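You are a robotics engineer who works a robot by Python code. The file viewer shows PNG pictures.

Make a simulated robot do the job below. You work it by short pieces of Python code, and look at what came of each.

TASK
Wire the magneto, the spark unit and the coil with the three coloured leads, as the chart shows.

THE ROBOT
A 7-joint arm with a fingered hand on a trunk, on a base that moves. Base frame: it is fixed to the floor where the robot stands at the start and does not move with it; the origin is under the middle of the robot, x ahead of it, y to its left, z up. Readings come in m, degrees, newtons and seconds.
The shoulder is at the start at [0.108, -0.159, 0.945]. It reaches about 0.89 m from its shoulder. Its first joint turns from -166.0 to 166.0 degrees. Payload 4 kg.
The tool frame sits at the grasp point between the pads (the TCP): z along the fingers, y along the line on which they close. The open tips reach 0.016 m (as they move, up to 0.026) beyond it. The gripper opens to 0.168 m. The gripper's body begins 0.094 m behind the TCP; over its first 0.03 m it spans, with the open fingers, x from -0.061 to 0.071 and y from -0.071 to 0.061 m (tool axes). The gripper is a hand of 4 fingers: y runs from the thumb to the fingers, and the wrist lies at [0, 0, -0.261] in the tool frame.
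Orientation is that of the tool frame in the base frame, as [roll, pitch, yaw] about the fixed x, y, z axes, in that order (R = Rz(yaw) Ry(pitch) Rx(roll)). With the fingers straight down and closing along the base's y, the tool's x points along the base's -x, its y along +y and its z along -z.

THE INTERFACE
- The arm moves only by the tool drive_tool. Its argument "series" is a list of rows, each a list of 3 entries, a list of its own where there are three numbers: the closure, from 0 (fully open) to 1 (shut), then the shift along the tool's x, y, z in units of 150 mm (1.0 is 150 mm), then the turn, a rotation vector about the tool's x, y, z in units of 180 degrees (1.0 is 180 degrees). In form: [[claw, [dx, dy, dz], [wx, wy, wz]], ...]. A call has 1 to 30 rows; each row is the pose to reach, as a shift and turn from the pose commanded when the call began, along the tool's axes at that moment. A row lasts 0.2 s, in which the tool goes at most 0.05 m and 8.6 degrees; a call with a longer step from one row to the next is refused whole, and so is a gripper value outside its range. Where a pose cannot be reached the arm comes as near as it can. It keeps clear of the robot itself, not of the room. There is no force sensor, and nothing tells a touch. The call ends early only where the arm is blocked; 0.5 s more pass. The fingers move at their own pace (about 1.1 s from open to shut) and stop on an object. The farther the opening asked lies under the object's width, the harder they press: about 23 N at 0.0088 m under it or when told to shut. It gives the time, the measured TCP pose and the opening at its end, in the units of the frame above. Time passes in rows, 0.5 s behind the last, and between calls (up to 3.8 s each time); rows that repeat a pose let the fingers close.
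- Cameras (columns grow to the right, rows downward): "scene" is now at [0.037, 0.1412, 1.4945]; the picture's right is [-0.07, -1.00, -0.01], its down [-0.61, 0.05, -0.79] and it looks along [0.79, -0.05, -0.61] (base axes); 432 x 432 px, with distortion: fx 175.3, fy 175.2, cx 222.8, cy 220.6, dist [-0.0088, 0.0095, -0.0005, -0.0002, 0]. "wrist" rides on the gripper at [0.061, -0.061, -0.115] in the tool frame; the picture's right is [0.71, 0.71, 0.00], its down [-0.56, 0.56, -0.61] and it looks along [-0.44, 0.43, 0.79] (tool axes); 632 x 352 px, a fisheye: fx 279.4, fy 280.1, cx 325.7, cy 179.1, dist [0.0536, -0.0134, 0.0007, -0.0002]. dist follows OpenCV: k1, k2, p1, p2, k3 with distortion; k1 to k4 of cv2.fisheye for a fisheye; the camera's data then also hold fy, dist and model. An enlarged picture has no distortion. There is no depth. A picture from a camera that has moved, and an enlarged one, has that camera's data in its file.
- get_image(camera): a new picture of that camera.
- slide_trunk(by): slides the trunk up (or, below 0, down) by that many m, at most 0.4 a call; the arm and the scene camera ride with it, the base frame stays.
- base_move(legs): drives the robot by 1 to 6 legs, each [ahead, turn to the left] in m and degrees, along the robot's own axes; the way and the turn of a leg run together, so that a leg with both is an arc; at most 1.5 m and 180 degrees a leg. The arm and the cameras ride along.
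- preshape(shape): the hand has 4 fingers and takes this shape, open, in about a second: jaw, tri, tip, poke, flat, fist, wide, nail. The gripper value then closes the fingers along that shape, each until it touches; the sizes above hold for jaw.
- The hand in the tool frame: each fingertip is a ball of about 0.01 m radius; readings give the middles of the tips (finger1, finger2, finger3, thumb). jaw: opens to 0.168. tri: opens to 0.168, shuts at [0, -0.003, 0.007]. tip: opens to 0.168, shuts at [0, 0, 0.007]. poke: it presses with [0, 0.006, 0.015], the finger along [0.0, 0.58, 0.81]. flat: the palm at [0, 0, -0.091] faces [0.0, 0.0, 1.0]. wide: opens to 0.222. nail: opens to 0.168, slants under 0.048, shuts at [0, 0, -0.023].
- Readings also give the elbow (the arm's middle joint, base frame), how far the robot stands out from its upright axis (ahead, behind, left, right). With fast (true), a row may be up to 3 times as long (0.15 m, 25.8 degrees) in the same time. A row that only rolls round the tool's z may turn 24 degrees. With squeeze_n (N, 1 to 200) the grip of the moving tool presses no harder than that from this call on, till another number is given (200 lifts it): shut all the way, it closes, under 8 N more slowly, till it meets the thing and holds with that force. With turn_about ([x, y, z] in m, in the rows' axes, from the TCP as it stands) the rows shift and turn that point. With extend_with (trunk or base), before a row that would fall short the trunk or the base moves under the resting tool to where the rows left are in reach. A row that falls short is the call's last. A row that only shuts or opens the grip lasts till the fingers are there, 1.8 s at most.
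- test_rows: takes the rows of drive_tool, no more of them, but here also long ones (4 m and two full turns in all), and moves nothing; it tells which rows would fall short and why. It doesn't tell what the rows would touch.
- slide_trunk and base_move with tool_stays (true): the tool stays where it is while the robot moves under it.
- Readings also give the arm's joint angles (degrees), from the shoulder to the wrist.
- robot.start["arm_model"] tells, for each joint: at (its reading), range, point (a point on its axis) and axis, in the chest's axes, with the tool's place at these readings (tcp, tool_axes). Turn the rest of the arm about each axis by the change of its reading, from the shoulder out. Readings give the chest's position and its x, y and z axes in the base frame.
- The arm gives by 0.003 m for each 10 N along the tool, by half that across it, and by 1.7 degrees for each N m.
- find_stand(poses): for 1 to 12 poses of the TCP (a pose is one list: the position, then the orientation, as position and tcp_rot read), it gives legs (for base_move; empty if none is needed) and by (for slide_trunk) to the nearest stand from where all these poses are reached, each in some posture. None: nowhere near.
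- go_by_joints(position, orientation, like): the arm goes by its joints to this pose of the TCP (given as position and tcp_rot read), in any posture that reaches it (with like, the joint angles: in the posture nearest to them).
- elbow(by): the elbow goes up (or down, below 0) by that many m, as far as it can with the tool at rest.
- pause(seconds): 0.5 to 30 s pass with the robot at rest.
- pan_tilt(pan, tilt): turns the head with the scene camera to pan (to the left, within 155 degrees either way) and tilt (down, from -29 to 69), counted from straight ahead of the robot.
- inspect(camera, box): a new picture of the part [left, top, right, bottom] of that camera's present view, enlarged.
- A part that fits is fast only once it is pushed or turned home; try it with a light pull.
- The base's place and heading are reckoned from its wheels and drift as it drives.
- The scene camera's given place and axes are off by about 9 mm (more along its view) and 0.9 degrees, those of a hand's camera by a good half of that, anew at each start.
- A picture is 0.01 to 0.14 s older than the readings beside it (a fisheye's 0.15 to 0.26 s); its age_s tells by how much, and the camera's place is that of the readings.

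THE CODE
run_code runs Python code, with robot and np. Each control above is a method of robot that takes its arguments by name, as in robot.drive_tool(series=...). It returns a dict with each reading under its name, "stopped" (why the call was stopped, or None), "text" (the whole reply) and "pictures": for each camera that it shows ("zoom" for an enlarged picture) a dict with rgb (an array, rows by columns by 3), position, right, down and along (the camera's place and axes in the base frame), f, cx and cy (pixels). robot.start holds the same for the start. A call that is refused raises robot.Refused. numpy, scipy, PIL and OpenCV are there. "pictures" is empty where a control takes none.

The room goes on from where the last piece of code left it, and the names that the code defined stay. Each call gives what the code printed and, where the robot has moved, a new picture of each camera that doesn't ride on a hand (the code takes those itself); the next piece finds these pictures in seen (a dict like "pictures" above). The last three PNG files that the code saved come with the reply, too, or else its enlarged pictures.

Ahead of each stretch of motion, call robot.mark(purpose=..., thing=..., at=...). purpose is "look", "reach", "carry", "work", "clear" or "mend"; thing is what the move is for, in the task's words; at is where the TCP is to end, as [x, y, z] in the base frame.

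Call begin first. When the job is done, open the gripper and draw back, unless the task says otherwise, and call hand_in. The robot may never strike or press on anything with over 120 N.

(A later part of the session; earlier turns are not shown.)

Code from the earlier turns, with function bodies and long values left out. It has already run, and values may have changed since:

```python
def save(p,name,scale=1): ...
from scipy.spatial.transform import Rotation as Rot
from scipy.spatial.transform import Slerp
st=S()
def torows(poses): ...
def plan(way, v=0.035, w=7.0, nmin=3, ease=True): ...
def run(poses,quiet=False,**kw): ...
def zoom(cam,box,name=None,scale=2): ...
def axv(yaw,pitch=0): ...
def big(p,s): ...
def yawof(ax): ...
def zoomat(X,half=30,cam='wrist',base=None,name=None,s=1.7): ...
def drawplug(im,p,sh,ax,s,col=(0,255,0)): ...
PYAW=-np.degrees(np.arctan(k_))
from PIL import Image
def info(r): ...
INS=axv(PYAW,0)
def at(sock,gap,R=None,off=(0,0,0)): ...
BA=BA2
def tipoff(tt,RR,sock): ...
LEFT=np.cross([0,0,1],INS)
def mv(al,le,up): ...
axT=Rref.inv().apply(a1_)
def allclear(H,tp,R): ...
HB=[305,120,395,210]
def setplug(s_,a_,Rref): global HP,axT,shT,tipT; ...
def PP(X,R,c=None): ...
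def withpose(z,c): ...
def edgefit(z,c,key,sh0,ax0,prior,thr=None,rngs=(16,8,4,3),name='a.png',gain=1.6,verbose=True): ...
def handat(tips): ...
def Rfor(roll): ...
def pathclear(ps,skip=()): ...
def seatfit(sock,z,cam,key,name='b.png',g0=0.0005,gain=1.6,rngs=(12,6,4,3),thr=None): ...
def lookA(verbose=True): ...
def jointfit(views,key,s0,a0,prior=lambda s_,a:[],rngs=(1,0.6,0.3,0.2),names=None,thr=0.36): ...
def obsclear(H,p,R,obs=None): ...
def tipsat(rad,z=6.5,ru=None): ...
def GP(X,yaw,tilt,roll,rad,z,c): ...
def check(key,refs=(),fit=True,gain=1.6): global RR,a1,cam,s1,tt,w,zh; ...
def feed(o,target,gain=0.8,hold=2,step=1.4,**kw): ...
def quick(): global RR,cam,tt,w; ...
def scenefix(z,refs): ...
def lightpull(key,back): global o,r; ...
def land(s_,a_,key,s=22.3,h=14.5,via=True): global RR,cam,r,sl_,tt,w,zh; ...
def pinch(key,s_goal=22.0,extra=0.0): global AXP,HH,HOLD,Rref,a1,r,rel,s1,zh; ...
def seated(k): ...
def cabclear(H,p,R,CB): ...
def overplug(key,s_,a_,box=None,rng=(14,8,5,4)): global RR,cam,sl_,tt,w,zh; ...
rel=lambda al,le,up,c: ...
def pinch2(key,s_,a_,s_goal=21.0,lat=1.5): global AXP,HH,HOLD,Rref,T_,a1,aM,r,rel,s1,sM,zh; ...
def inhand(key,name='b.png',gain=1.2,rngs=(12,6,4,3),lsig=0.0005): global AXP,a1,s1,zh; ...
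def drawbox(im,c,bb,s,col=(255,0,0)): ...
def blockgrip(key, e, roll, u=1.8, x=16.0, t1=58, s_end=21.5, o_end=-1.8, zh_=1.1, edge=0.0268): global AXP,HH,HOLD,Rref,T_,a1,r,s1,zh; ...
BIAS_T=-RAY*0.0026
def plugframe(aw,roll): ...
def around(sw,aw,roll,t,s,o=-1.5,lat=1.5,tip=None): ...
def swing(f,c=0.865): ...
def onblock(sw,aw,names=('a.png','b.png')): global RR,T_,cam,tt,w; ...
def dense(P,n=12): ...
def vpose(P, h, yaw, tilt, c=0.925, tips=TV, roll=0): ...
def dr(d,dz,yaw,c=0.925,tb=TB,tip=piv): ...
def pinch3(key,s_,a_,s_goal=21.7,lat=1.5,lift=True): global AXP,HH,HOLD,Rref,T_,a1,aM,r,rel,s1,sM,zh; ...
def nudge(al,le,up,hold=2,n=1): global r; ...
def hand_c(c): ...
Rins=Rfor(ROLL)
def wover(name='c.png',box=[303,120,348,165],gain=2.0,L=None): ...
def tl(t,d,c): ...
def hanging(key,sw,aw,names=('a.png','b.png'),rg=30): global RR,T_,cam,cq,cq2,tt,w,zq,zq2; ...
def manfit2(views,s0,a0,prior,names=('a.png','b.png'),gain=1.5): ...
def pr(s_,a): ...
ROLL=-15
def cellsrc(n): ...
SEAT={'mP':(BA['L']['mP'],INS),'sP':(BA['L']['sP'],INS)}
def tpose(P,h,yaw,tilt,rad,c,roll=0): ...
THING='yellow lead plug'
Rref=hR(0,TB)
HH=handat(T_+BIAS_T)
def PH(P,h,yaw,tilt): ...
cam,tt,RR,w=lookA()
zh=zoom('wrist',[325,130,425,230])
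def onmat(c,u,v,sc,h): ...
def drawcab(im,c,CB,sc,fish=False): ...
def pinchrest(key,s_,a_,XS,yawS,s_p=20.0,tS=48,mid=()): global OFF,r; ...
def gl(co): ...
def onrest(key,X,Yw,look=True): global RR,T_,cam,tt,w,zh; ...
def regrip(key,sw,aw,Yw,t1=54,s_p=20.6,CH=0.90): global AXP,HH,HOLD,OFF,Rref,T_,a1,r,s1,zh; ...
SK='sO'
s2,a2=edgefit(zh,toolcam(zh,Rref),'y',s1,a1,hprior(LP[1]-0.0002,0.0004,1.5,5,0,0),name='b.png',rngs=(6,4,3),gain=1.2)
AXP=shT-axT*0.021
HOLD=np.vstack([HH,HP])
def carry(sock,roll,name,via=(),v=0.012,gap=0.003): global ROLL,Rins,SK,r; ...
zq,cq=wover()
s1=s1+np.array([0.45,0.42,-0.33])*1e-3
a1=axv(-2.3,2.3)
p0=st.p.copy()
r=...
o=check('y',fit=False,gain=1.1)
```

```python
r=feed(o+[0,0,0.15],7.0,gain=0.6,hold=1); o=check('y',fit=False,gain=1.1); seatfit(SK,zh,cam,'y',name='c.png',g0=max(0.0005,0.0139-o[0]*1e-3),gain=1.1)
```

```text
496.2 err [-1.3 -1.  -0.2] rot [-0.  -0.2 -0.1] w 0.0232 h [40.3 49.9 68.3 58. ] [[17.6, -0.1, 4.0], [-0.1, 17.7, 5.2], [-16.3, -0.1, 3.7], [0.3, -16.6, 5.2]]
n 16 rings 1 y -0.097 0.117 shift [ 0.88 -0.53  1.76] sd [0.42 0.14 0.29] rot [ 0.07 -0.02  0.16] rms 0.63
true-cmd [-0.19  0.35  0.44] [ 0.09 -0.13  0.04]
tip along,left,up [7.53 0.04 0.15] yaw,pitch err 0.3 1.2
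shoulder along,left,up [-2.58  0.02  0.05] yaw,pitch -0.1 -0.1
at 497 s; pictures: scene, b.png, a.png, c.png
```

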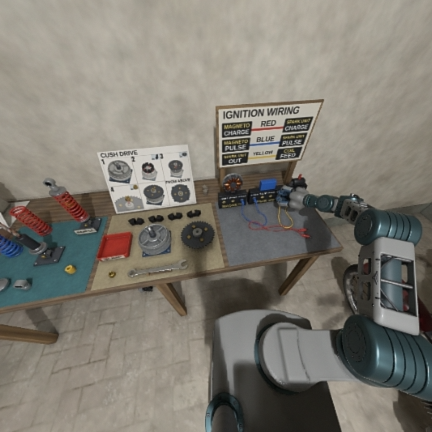

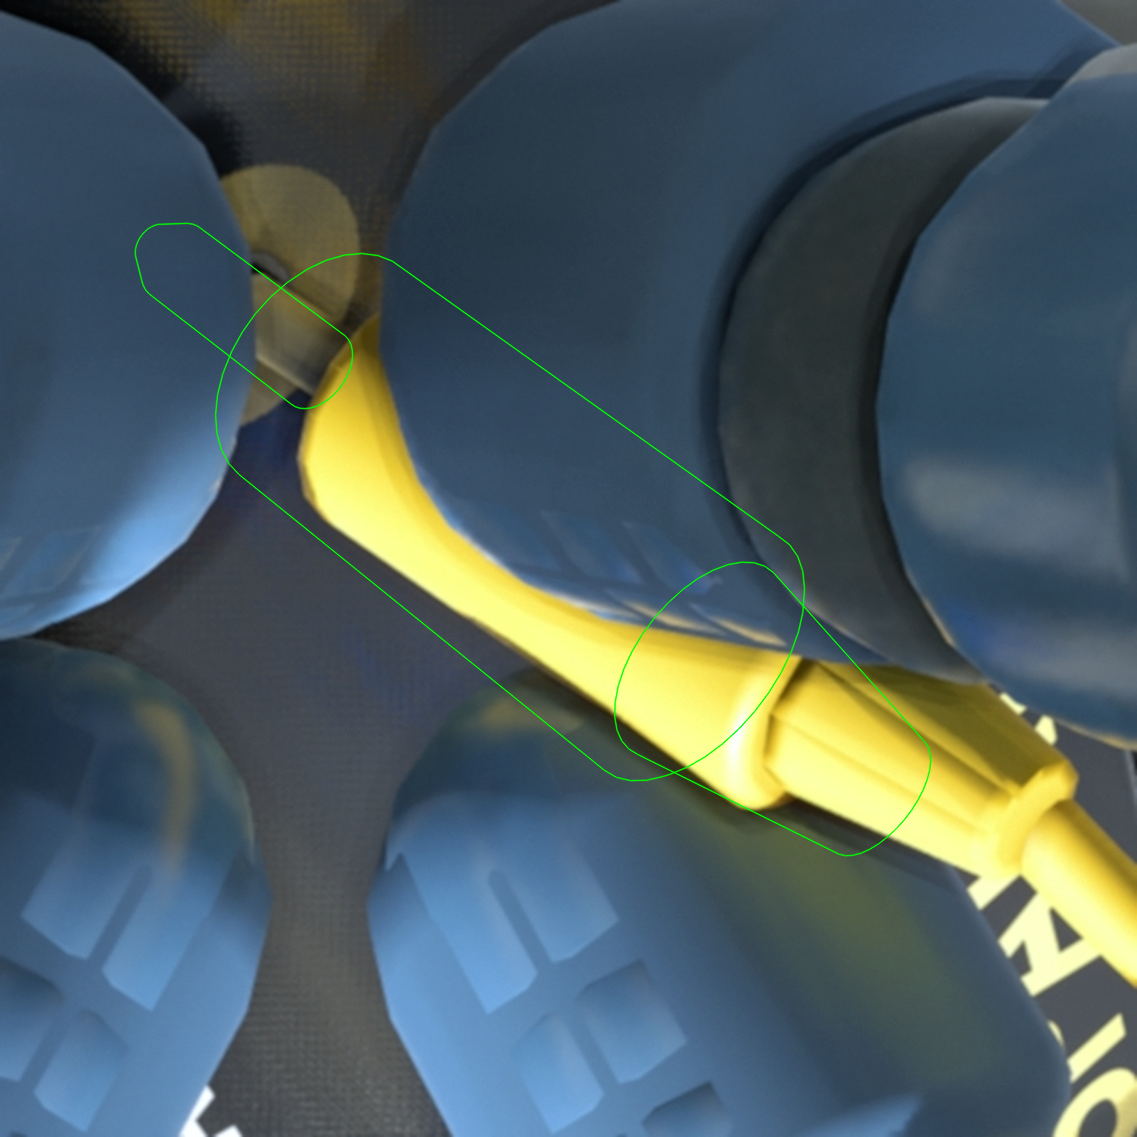

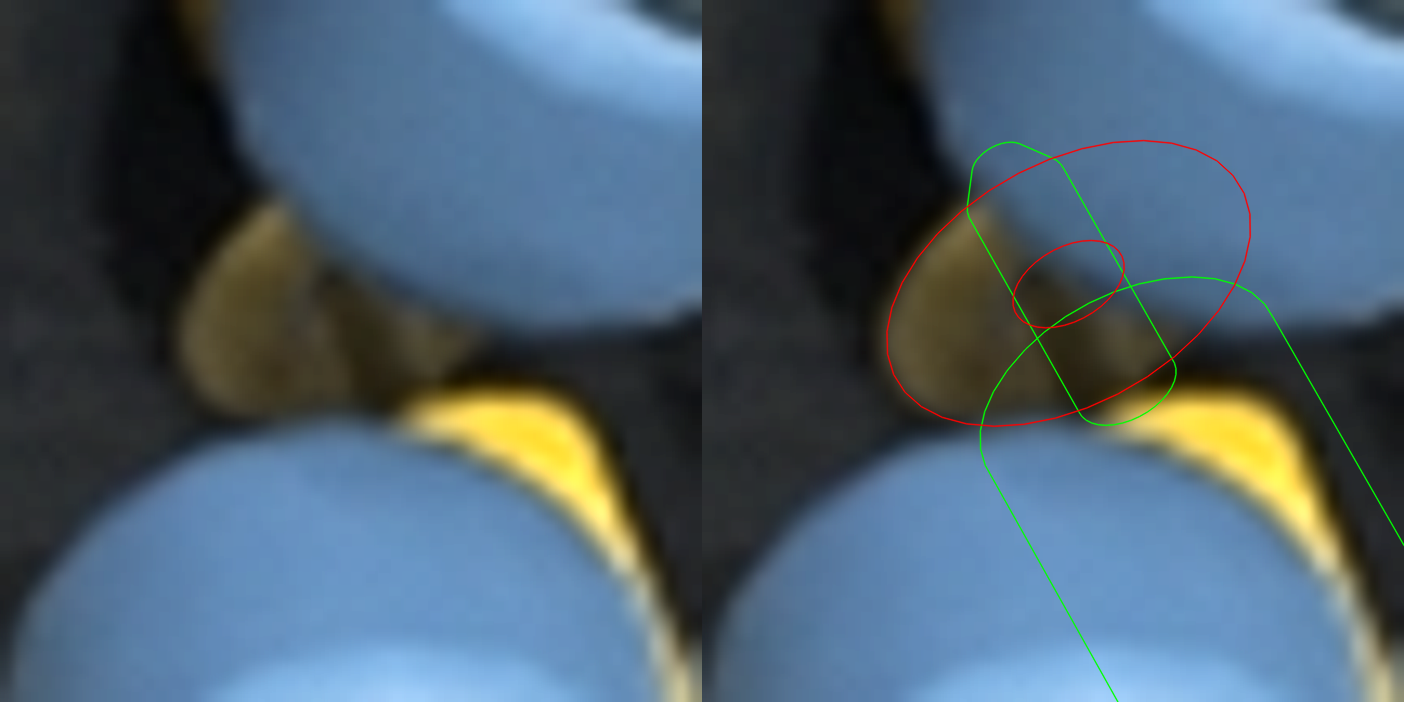

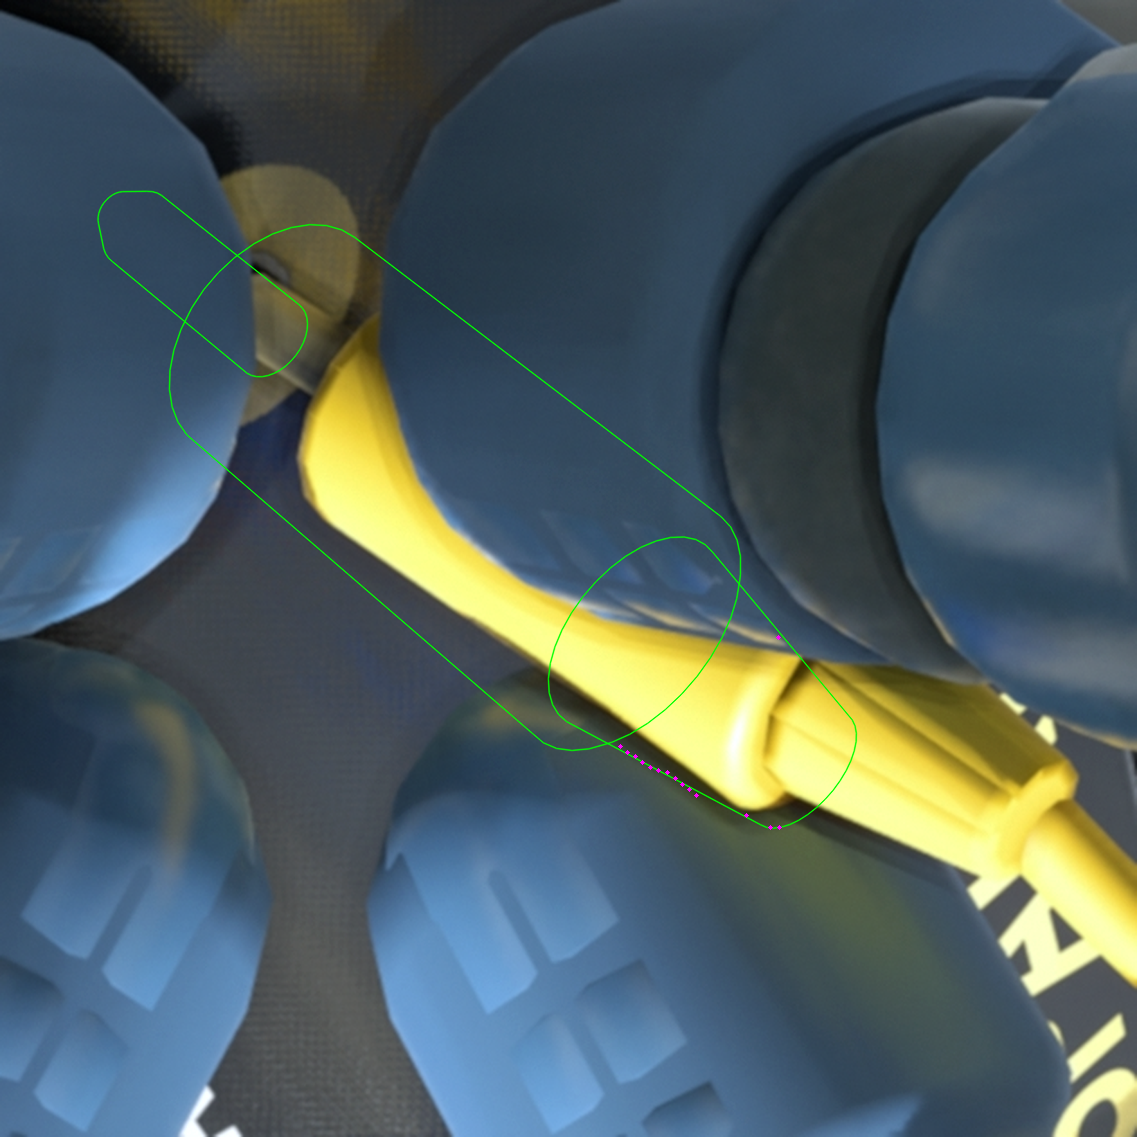

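```python
print(r['text'])
L=BA['L'][SK]; zq2=zoomat(L-INS*0.02,8,'scene'); cq2=scenefix(zq2,()); cz=withpose(zh,cam)
def prL(s_,a): d=s_+a*((L-s_)@INS)/(a@INS)-L; return [d@LEFT/0.0003,d[2]/0.0003]
sw,aw=manfit2([(zh,cz,[[(378,316),(345,350),(312,400),(299,455),(306,495),(328,523),(450,603),(600,703),(742,805),(765,808)],[(810,805),(900,843),(985,875),(1075,772),(1030,725),(995,692),(1065,800)],[(275,281),(325,316),(262,361),(305,390)]],1.8,0.15)],L-INS*0.0115,axv(PYAW,5),prL,names=('a.png',),gain=1.1)
im=np.clip(big(zq2,2.4)*1.3,0,255).astype(np.uint8); drawplug(im,cq2,sw,aw,2.4); Image.fromarray(im).save('b.png')
T_=np.array(r['fingertips']); F_=plugframe(aw,ROLL); print('gap',(L-sw)@INS*1e3,[(F_.inv().apply(tt+RR.apply(t+BIAS_T)-sw)*1e3).round(1) for t in T_])
```

```text
clock: 496.2
position: [1.0322, -0.0067, 0.86]
tcp_rot: [-154.3, 55.3, -132.1]
width: 0.0232
shape: jaw
fingertips: [[0.0176, -0.0001, 0.004], [-0.0001, 0.0177, 0.0052], [-0.0163, -0.0001, 0.0037], [0.0003, -0.0166, 0.0052]]
joint angles: [89.8, -73.8, 59.8, 69.1, -37.8, 1.2, -133.3]
elbow: [0.5943, -0.0041, 1.1348]
joints allow a turn about the tool's z of: [320.0, -40.0]
trunk travel left (down, up): [-0.522, 0.068]
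robot x, y, heading: [0.3505, 0.2887, -11.9]
stands out: [0.755, 0.261, 0.267, 0.34]
chest position: [0.3516, 0.285, 1.0349]
chest axes: [[0.9787, -0.2055, -0.0001], [0.2055, 0.9787, 0.0001], [0.0, -0.0001, 1.0]]
head pan, tilt: [0.1, 50.1]
sh [1046.71   -1.43  846.58] yaw,pitch [-2.8  5.2] sd [0.58 0.44 0.13 1.64 0.63] rms 0.88
gap 10.084261434584654 [array([-17.8, -12.2,   5.2]), array([-18. ,  12.9,   4.6]), array([-3.3, 12.3, 23.7]), array([ -1.3, -11.1,  22.5])]
at 497 s; pictures: a.png, b.png
```

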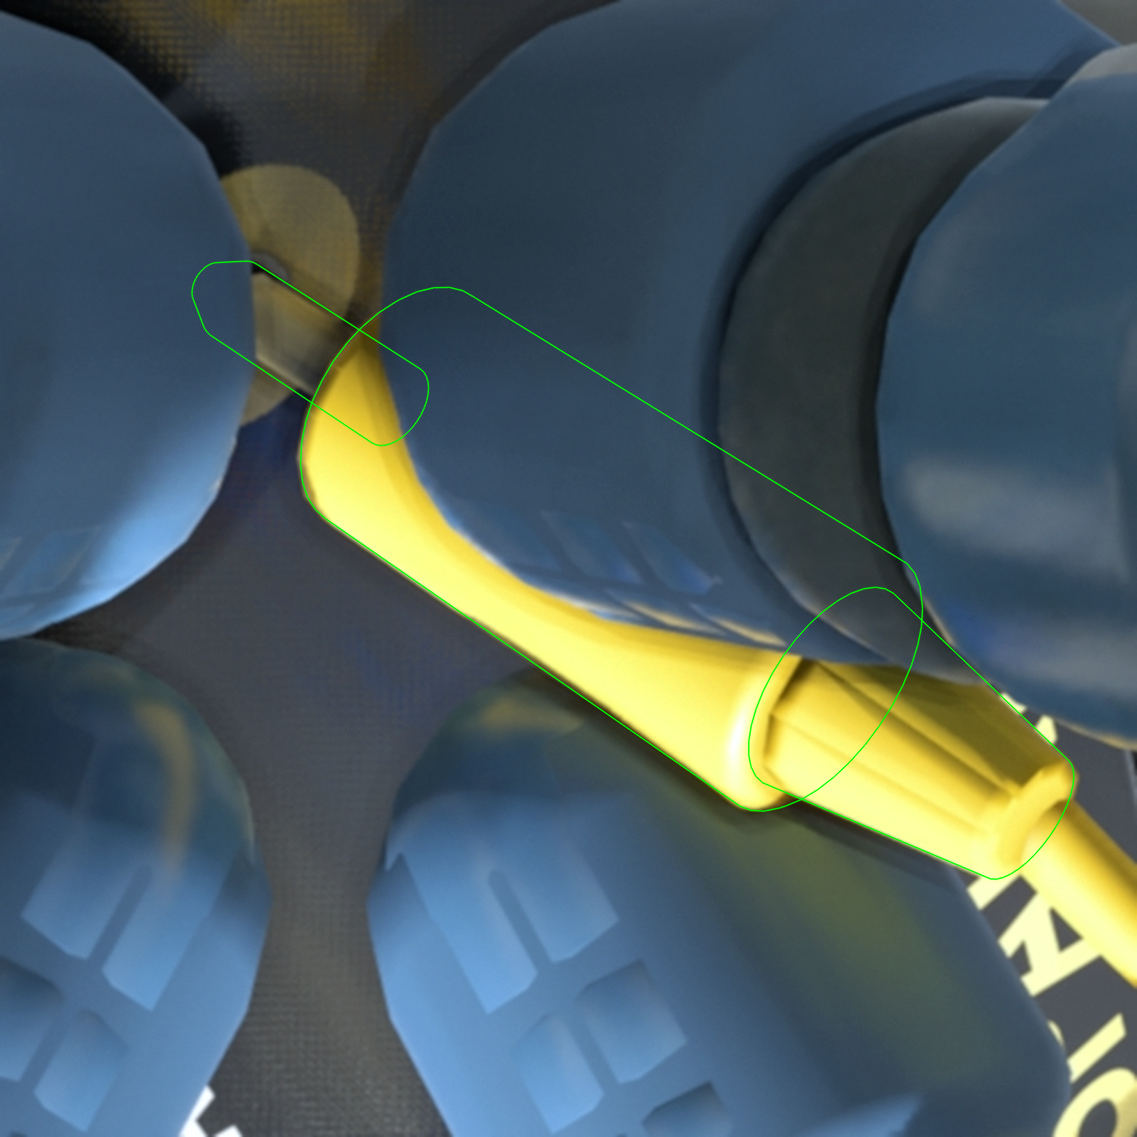

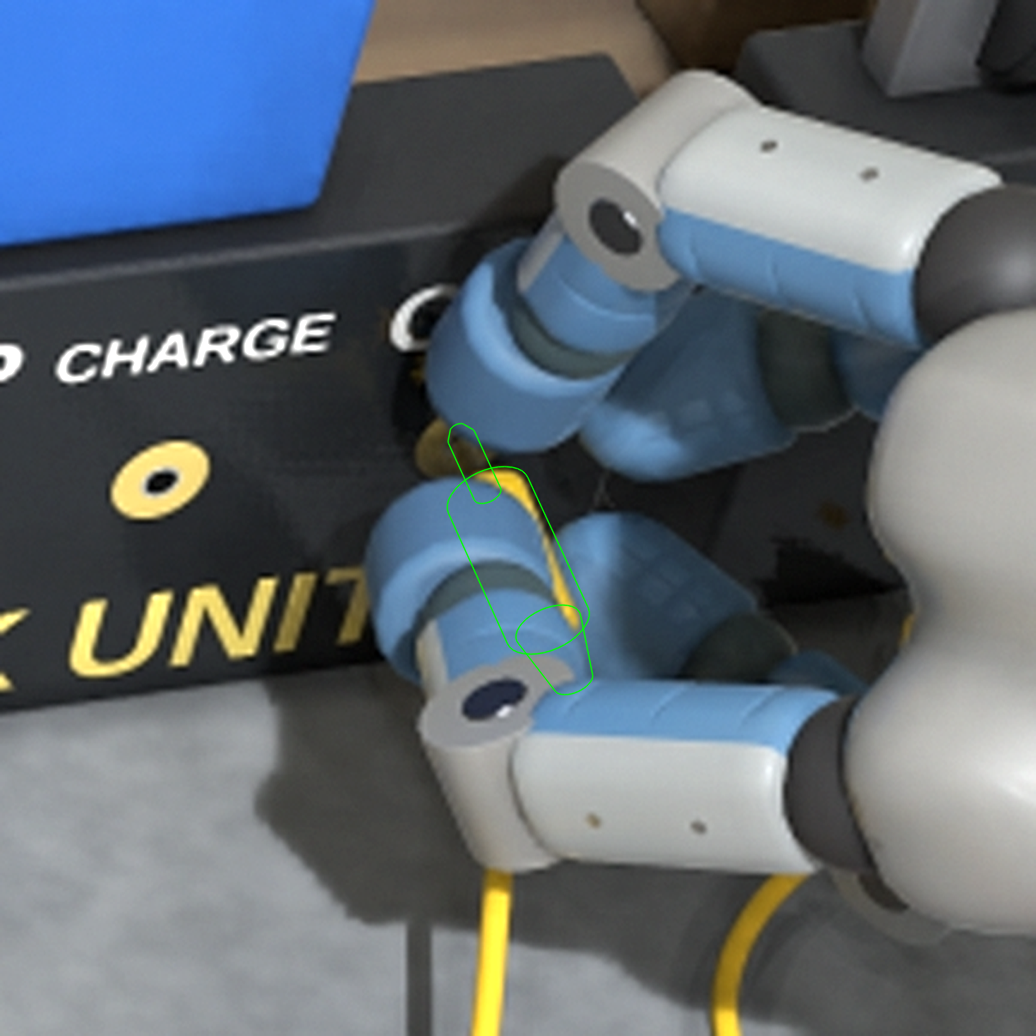

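```python
F_=plugframe(aw,ROLL); p0=st.p.copy(); dn=lambda b,u,l=0:p0+F_.apply(np.array([-b,l,u])*1e-3)
print(allclear(handat(tipsat(23.2)+BIAS_T),dn(2.8,-5.2),st.R))
robot.mark(purpose='mend',thing=THING+', gripping it at its middle in the socket',at=list(dn(2.8,-5.2)))
r=run([(dn(0.1,0),st.R,0.836),(dn(0.8,-0.6),st.R,0.836),(dn(2.0,-3.0),st.R,0.836),(dn(2.6,-5.0),st.R,0.836),(dn(2.6,-5.0),st.R,0.836)],quiet=True,squeeze_n=200); info(r)
def hangfit(key,sw,aw,rg=24):
    global cam,tt,RR,w,T_,zq,cq,zq2,cq2
    T_=np.array(r['fingertips']); cam,tt,RR,w=lookA(); L=BA['L'][SK]
    zq=zoom('wrist',[305,115,405,215]); cq=withpose(zq,cam); zq2=zoomat(L-INS*0.02,8,'scene'); cq2=scenefix(zq2,())
    def pr(s_,a): d=s_+a*((L-s_)@INS)/(a@INS)-L; return [d@LEFT/0.0003,d[2]/0.0003,((s_-sw)@INS)/0.002,(yawof(a)-yawof(aw))/3]
    try: s_,a=jointfit([(zq,cq,rg,0.15),(zq2,cq2,5,0.6)],key,sw,aw,prior=pr,names=['a.png','b.png'],rngs=(1,0.8,0.5,0.3,0.2,0.1))
    except Exception as e: print('no fit',e); save(zq,'a.png',1.7); save(zq2,'b.png',2); return sw,aw
    F_=plugframe(a,ROLL); print('gap',round((L-s_)@INS*1e3,1),[(F_.inv().apply(tt+RR.apply(t+BIAS_T)-s_)*1e3).round(1) for t in T_[:2]],allclear(handat(T_+BIAS_T),tt,RR)); return s_,a
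sw2,aw2=hangfit('y',sw,aw)
```

```text
{'table': np.float64(12.7), 'sp': np.float64(0.5), 'coilbox': np.float64(10.7)}
498.5 err [-1.4 -1.2  0.8] rot [-0.1 -0.3 -0.3] w 0.0284 h [30.2 44.8 68.4 55.5] [[24.0, -0.3, 6.2], [-1.0, 23.0, 6.4], [-23.1, 0.0, 7.1], [0.1, -24.9, 7.0]]
n 18 rings 2 y -0.097 0.105 shift [0.39 0.32 0.42] sd [0.39 0.15 0.28] rot [ 0.1  -0.05  0.14] rms 0.59
true-cmd [-1.13  0.01  1.53] [ 0.02 -0.45 -0.04]
sh [1046.3   -1.1  846.2] h 43.1 yaw,pitch [-5.5  7.2] n [139, 30]
gap 10.5 [array([-21.3, -17.5,  -1.9]), array([-22.8,  16.6,  -0.7])] {'table': np.float64(13.3), 'sp': np.float64(0.3), 'coilbox': np.float64(10.5)}
at 499 s; pictures: scene, a.png, b.png
```

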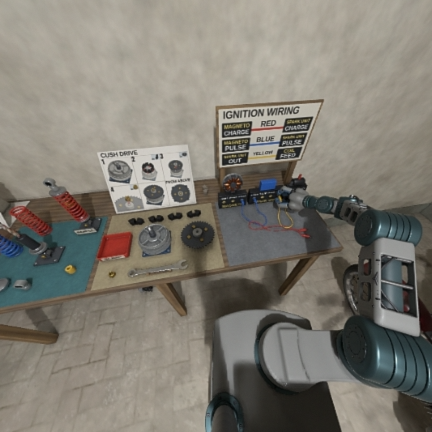

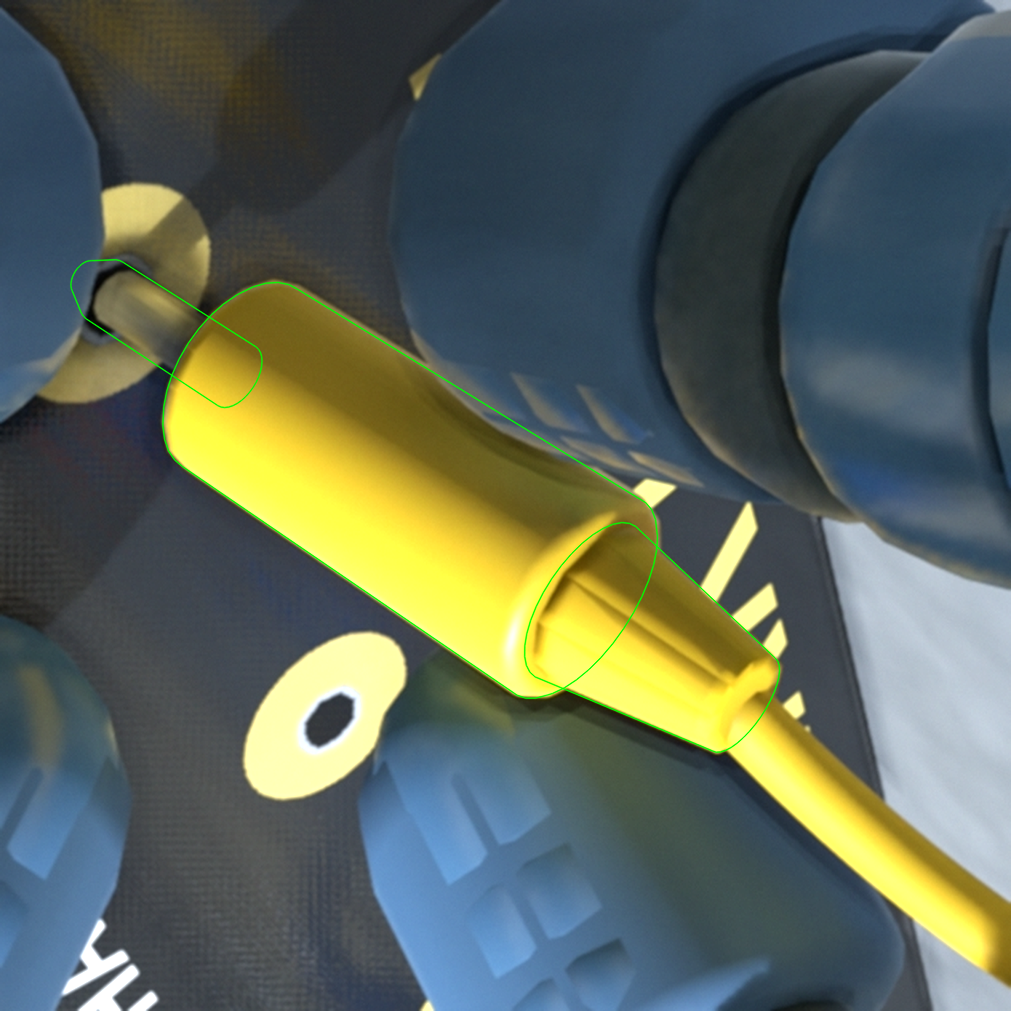

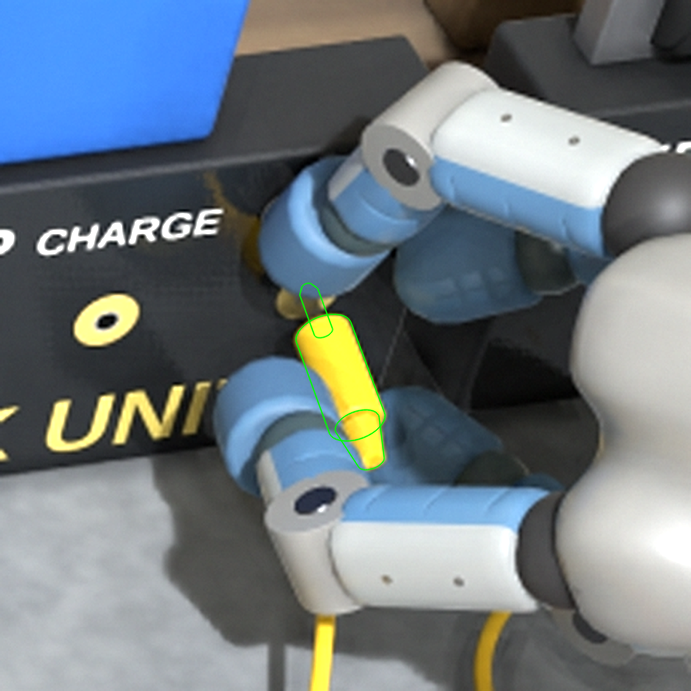

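```python
sw,aw=sw2,aw2; F_=plugframe(aw,ROLL); p0=st.p.copy(); dn=lambda b,u,l=0:p0+F_.apply(np.array([-b,l,u])*1e-3)
r=run([(dn(0.8,-1.5,0.3),st.R,0.836),(dn(0.9,-1.8,0.4),st.R,0.836)],quiet=True,squeeze_n=200)
r=run([(st.p,st.R,0.90),(st.p,st.R,0.918)],quiet=True,squeeze_n=6); info(r); z0=zoom('wrist',HB)
L=BA['L'][SK]; dP=sw-aw*0.0205-L; le,up=-(dP@LEFT)*1e3,-dP[2]*1e3; print('to level',le,up)
p0=st.p.copy(); up+=1.2
r=run([(p0+mv(0.5*f,le*f,up*f),st.R,st.c) for f in (0.3,0.7,1,1)],quiet=True); info(r)
cam,tt,RR,w=lookA(); zh=zoom('wrist',HB); save(z0,'c.png',1.4)
def infit(key,g0,rngs=(24,12,6,4,3),name='a.png'):
    global s1,a1
    L=BA['L'][SK]
    def pr(s_,a): d=s_+a*((L-s_)@INS)/(a@INS)-L; Mid=tt+RR.apply(T_[:2].mean(0)+BIAS_T); return [d@LEFT/0.0003,d[2]/0.0003,(s_-a*0.02-Mid)@RR.apply([-0.707,0.707,0])/0.0005]
    s_,a=edgefit(zh,withpose(zh,cam),key,L-INS*g0,INS,pr,name=name,gain=1.1,rngs=rngs); F_=plugframe(a,ROLL)
    print('gap',round((L-s_)@INS*1e3,2),'yaw,pitch err',round(yawof(a)-PYAW,1),round(np.degrees(np.arcsin(a[2])),1),'balls',[(F_.inv().apply(tt+RR.apply(t+BIAS_T)-s_)*1e3).round(1) for t in T_[:2]]); return s_,a
T_=np.array(r['fingertips']); sw,aw=infit('y',0.0103)
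```

```text
501.0 err [ 1.  -0.8 -1.4] rot [-0.  -0.2 -0.1] w 0.0196 h [33.1 43.1 56.8 51.4] [[16.5, 0.5, 4.9], [-0.4, 16.3, 4.9], [-11.8, 0.4, 4.2], [-0.5, -14.4, 3.6]]
to level -2.296320284907699 4.175058429583989
502.2 err [-0.9 -0.9  0.7] rot [ 0.  -0.3 -0.3] w 0.0196 h [41.3 50.7 64.2 58.8] [[15.7, 0.3, 4.7], [-0.6, 15.1, 5.4], [-11.8, 0.4, 4.2], [-0.5, -14.4, 3.6]]
n 14 rings 1 y -0.097 0.105 shift [-0.15  0.86 -0.8 ] sd [0.42 0.15 0.29] rot [ 0.08 -0.    0.03] rms 0.31
true-cmd [-0.66  0.14 -0.54] [ 0.11 -0.17  0.02]
Traceback (most recent call last):
  File "code155", line 31, in <lambda>
    x0=x.copy(); so=least_squares(lambda d:f(x0+d-1),np.ones(5),diff_step=1e-2); x=x0+so.x-1
                                           ~^^^^^^^^
  File "code155", line 29, in f
    s_,a=x[:3]*1e-3,axv(*x[3:]); e=udist(c,s_,a,U)*mm; e=np.sign(e)*gg*np.sqrt(np.log1p((e/gg)**2))
                                   ~~~~~^^^^^^^^^^
  File "code98", line 14, in udist
    b,rl,_=parts(sh,ax); return np.minimum(sdist(c,b,uv),sdist(c,rl,uv))
                                           ~~~~~^^^^^^^^
  File "code51", line 11, in sdist
    E=ConvexHull(projN(p,pts3)).equations; return (uv@E[:,:2].T+E[:,2]).max(1)
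                                                   ~~^~~~~~~~~~
ValueError: matmul: Input operand 1 has a mismatch in its core dimension 0, with gufunc signature (n?,k),(k,m?)->(n?,m?) (size 2 is different from 0)
at 502 s; pictures: scene, c.png
```

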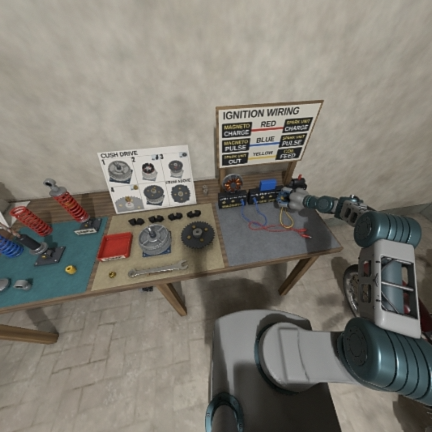

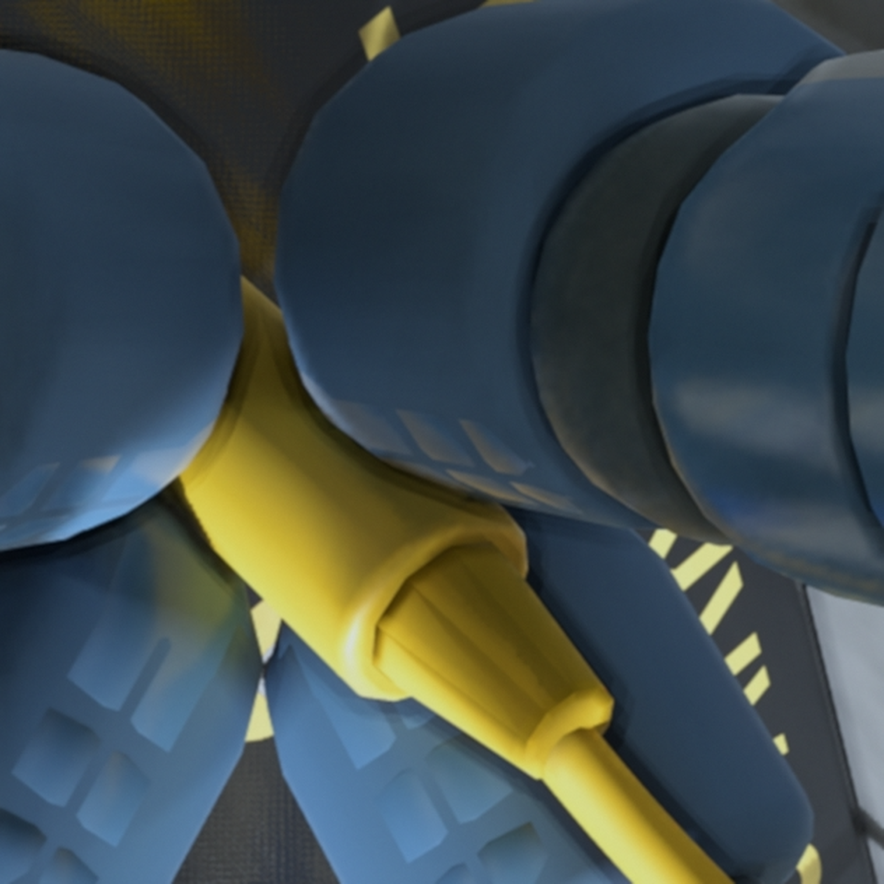

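```python
save(zh,'a.png',1.8); zq2=zoomat(L-INS*0.02,8,'scene'); cq2=scenefix(zq2,()); save(zq2,'b.png',2.4); save(w,'c.png',2)
```

```text
at 502 s; pictures: a.png, b.png, c.png
```

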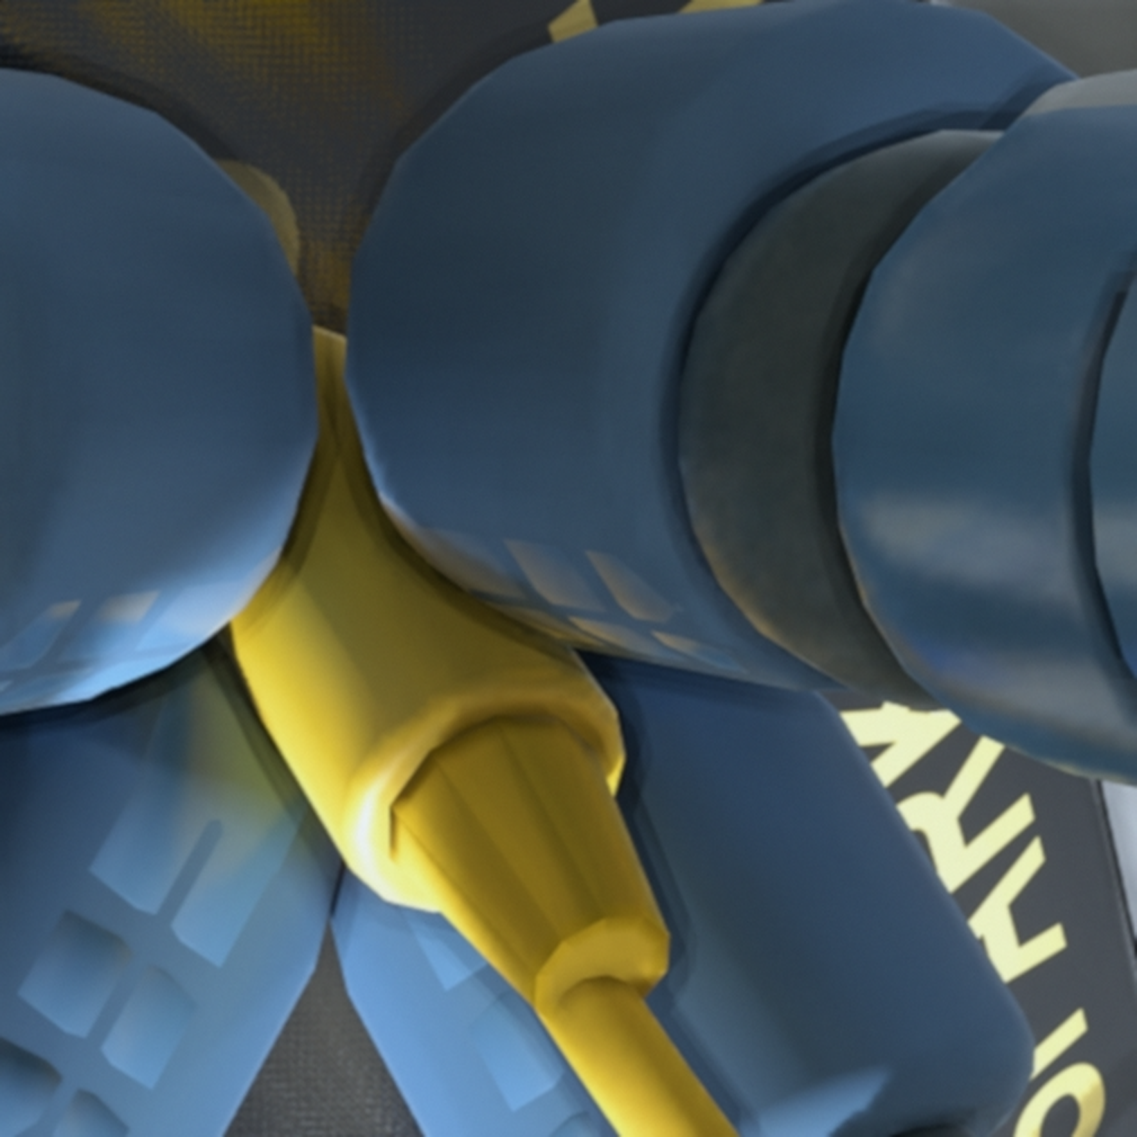

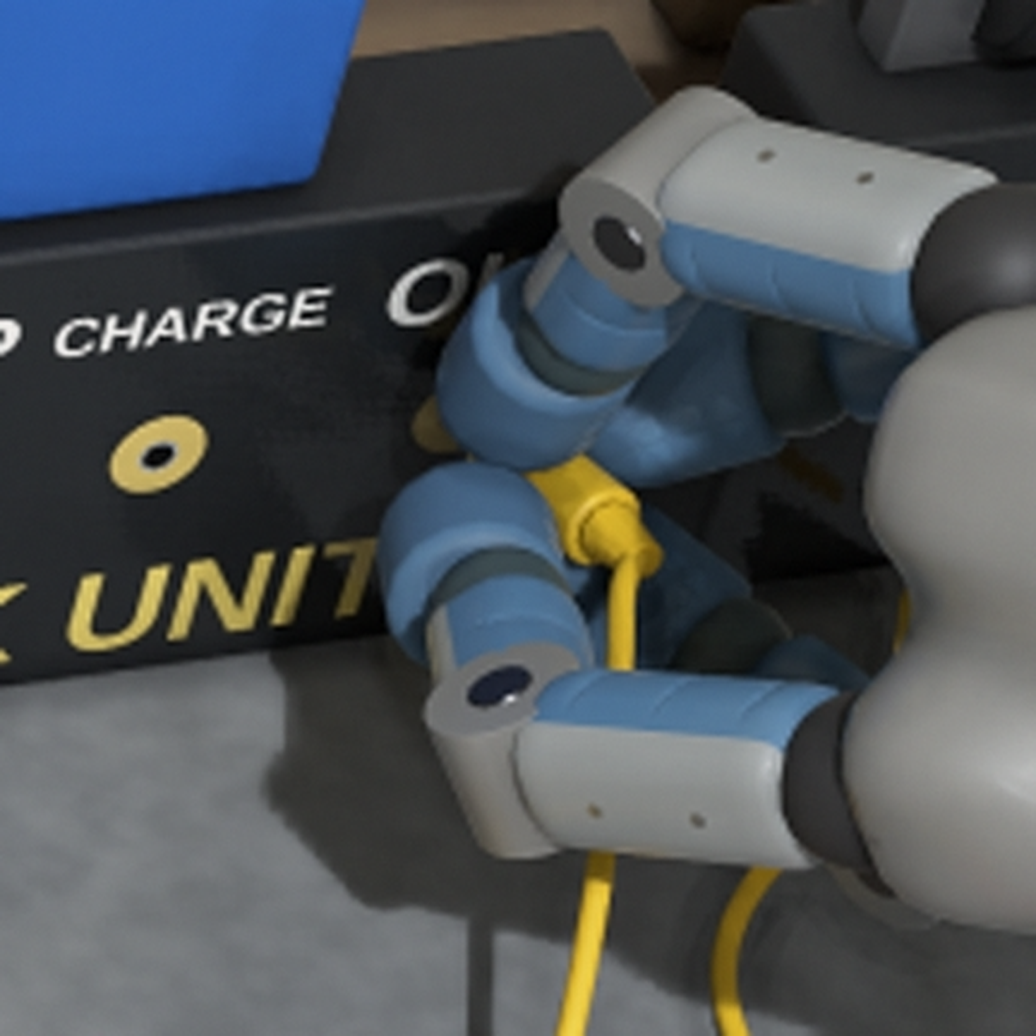

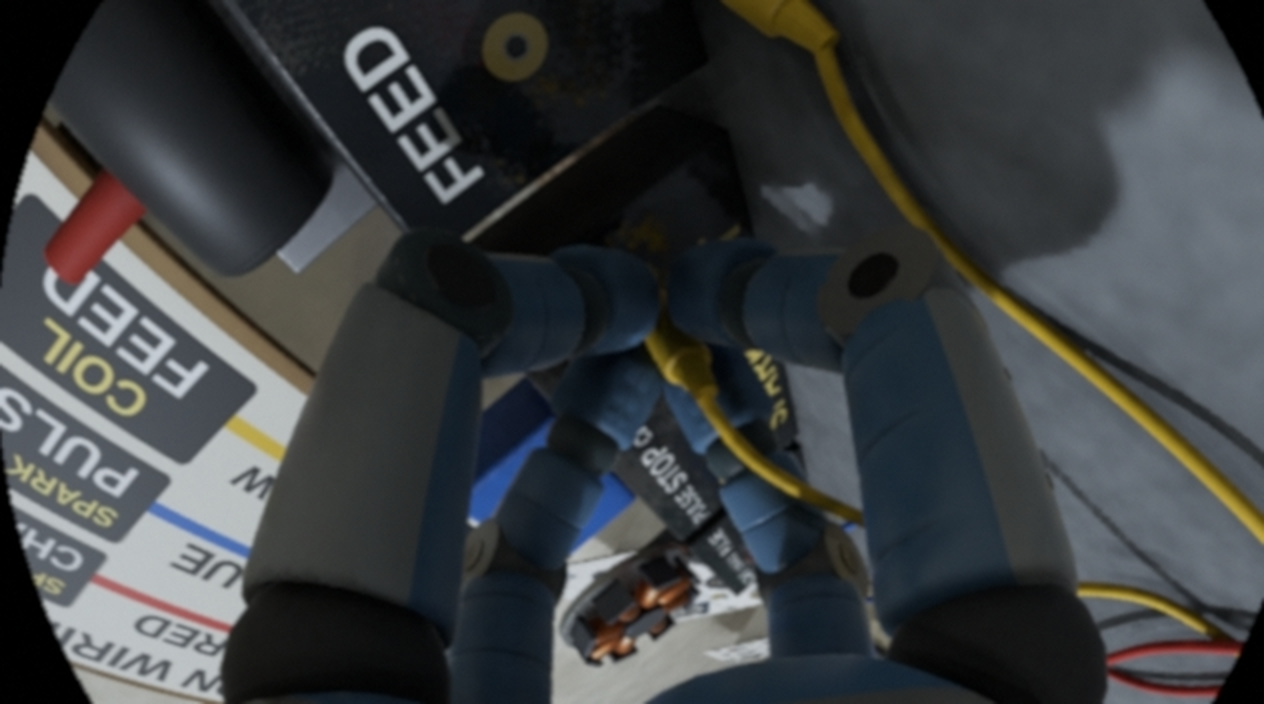

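```python
cz=withpose(zh,cam); g_a=RR.apply([0.15,0.15,1.0])*1.0; g_a=RR.apply(np.array([-0.15,-0.15,1.0])); g_a/=np.linalg.norm(g_a); g_s=tt+RR.apply([0,0,0.012])
V1=(zh,cz,[[(232,628),(285,750),(345,865),(365,892),(400,908),(578,652),(613,698),(624,760),(317,326),(343,335)],[(460,932),(500,970),(535,1002),(622,810),(645,870),(668,935),(665,972)],[]],1.8,0.15)
V2=(zq2,cq2,[[(585,457),(610,474),(634,494),(530,478),(550,518),(570,549)],[(648,528),(662,552),(655,570)],[]],2.4,0.6)
sw,aw=manfit2([V1,V2],g_s,g_a,lambda s_,a:[0.0],gain=1.2)
sT,aT=RR.inv().apply(sw-tt),RR.inv().apply(aw); print('tool',sT*1e3,aT,np.degrees(np.arccos(aT[2])))
tip=sw+aw*0.0134; print('tip',np.array([(tip-L)@INS,(tip-L)@LEFT,(tip-L)[2]])*1e3)
for t in T_: d=t+BIAS_T-sT; s=-d@aT; print('s',round(s*1e3,1),'dist',round(np.linalg.norm(d+aT*s)*1e3,1))
```

```text
sh [1044.88   -4.85  850.93] yaw,pitch [  4.6 -12.9] sd [0.19 0.29 0.11 0.71 0.25] rms 2.0
tool [ 1.0613 -4.5103 15.5754] [-0.2206 -0.2968  0.9291] 21.70185189790537
tip [ 1.1487 -1.7076  0.0986]
s 16.5 dist 12.2
s 16.7 dist 14.5
s 11.0 dist 14.8
s 9.6 dist 15.2
at 502 s; pictures: a.png, b.png
```

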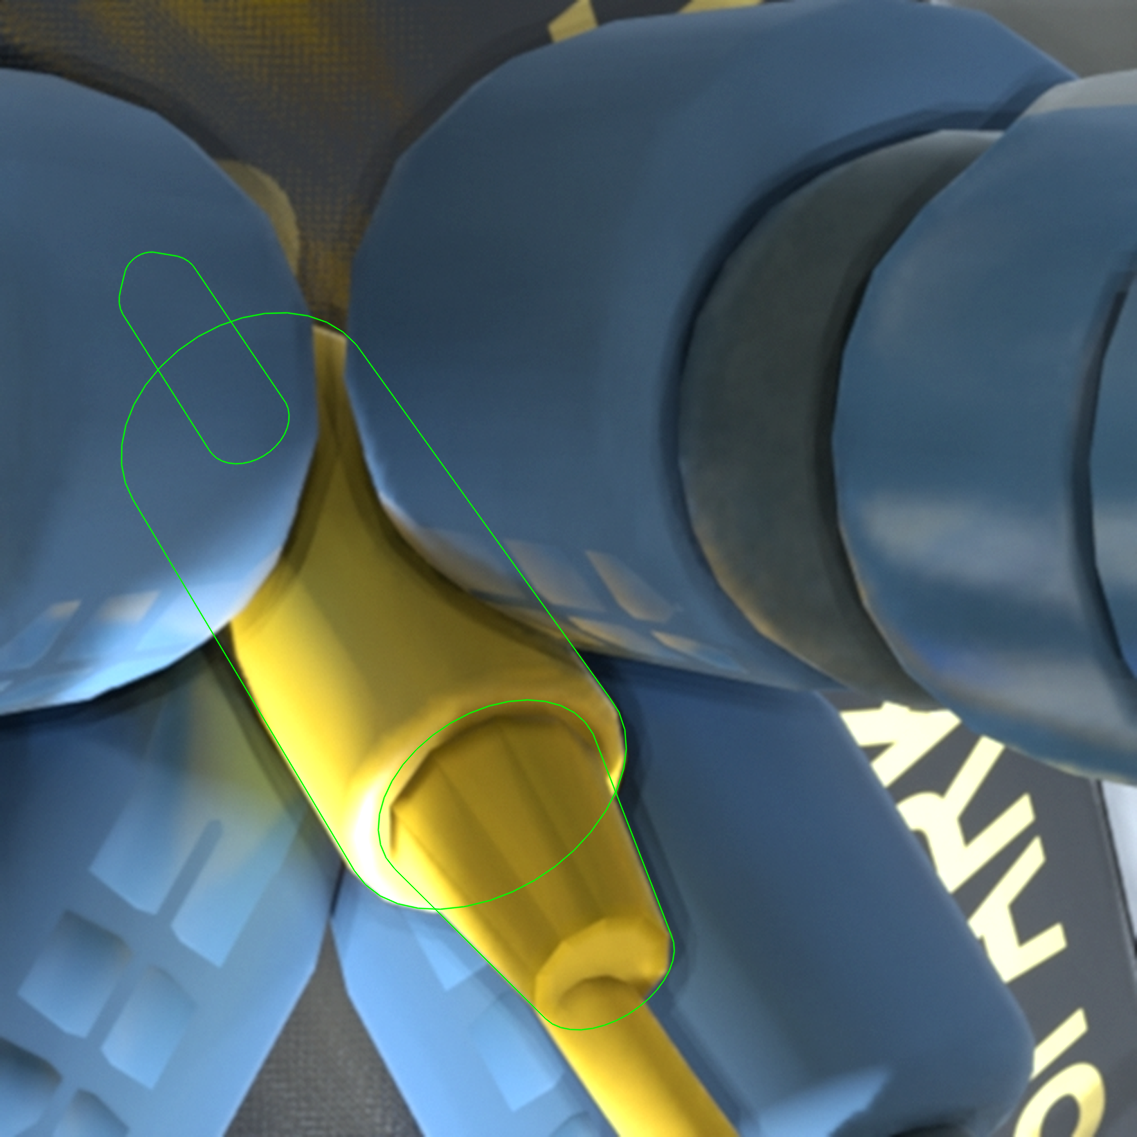

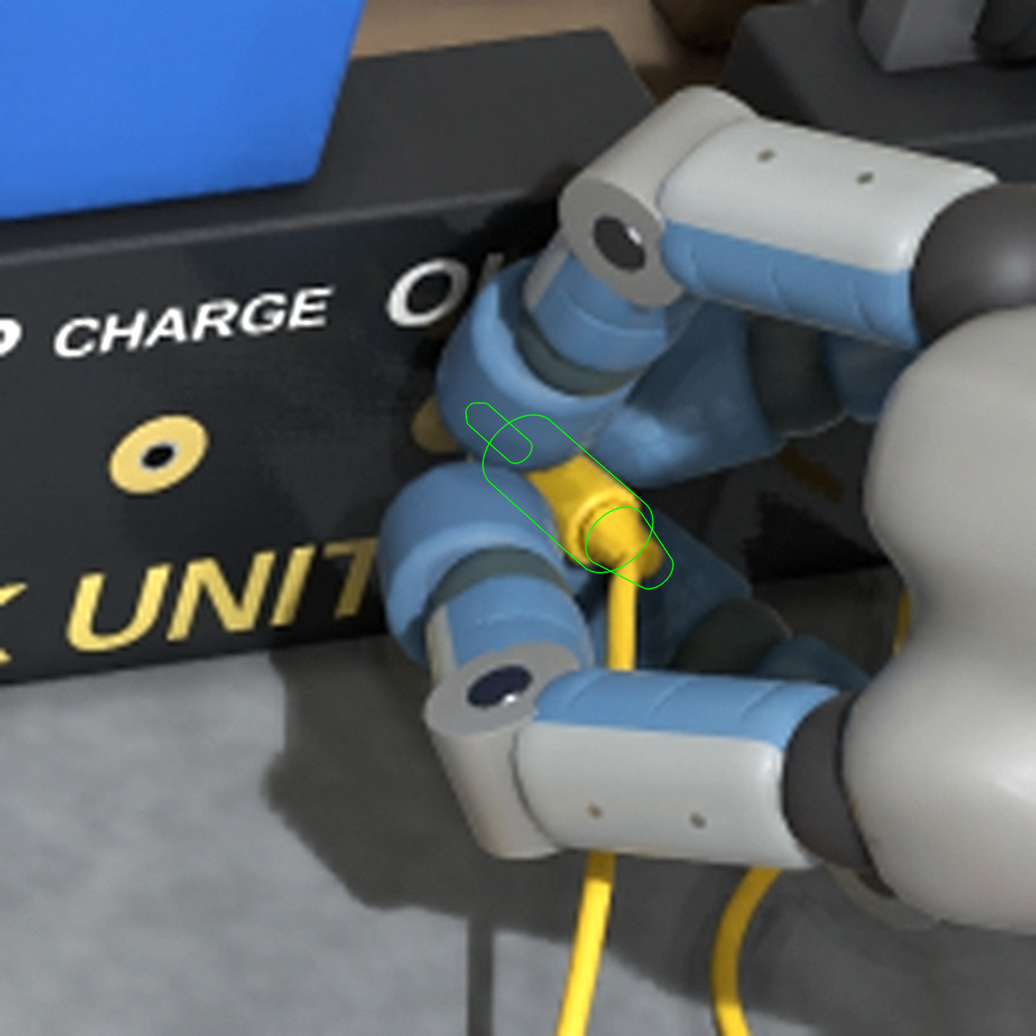

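```python
V2=(zq2,cq2,[[(585,457),(610,474),(634,494),(641,507),(530,478),(550,518),(570,549),(580,560)],[(648,530),(662,552),(659,565),(650,574),(642,577)],[]],2.4,0.25)
V1=(V1[0],V1[1],V1[2],1.8,0.2)
sw,aw=manfit2([V1,V2],sw,aw,lambda s_,a:[0.0],gain=1.2)
sT,aT=RR.inv().apply(sw-tt),RR.inv().apply(aw); print('tool',sT*1e3,aT,np.degrees(np.arccos(aT[2])))
tip=sw+aw*0.0134; print('tip',np.array([(tip-L)@INS,(tip-L)@LEFT,(tip-L)[2]])*1e3)
for t in T_: d=t+BIAS_T-sT; s=-d@aT; print('s',round(s*1e3,1),'dist',round(np.linalg.norm(d+aT*s)*1e3,1))
print(allclear(handat(T_+BIAS_T),tt,RR))
```

```text
sh [1045.79   -7.69  851.29] yaw,pitch [ -3.  -11.8] sd [0.12 0.22 0.11 0.5  0.26] rms 3.22
tool [ 1.6102 -7.462  15.391 ] [-0.1825 -0.4157  0.891 ] 26.99914241653547
tip [ 2.227  -6.2615  0.6949]
s 16.8 dist 12.1
s 19.4 dist 15.0
s 12.3 dist 15.0
s 8.7 dist 13.6
{'table': np.float64(18.8), 'sp': np.float64(7.4), 'coilbox': np.float64(16.9)}
at 502 s; pictures: a.png, b.png
```

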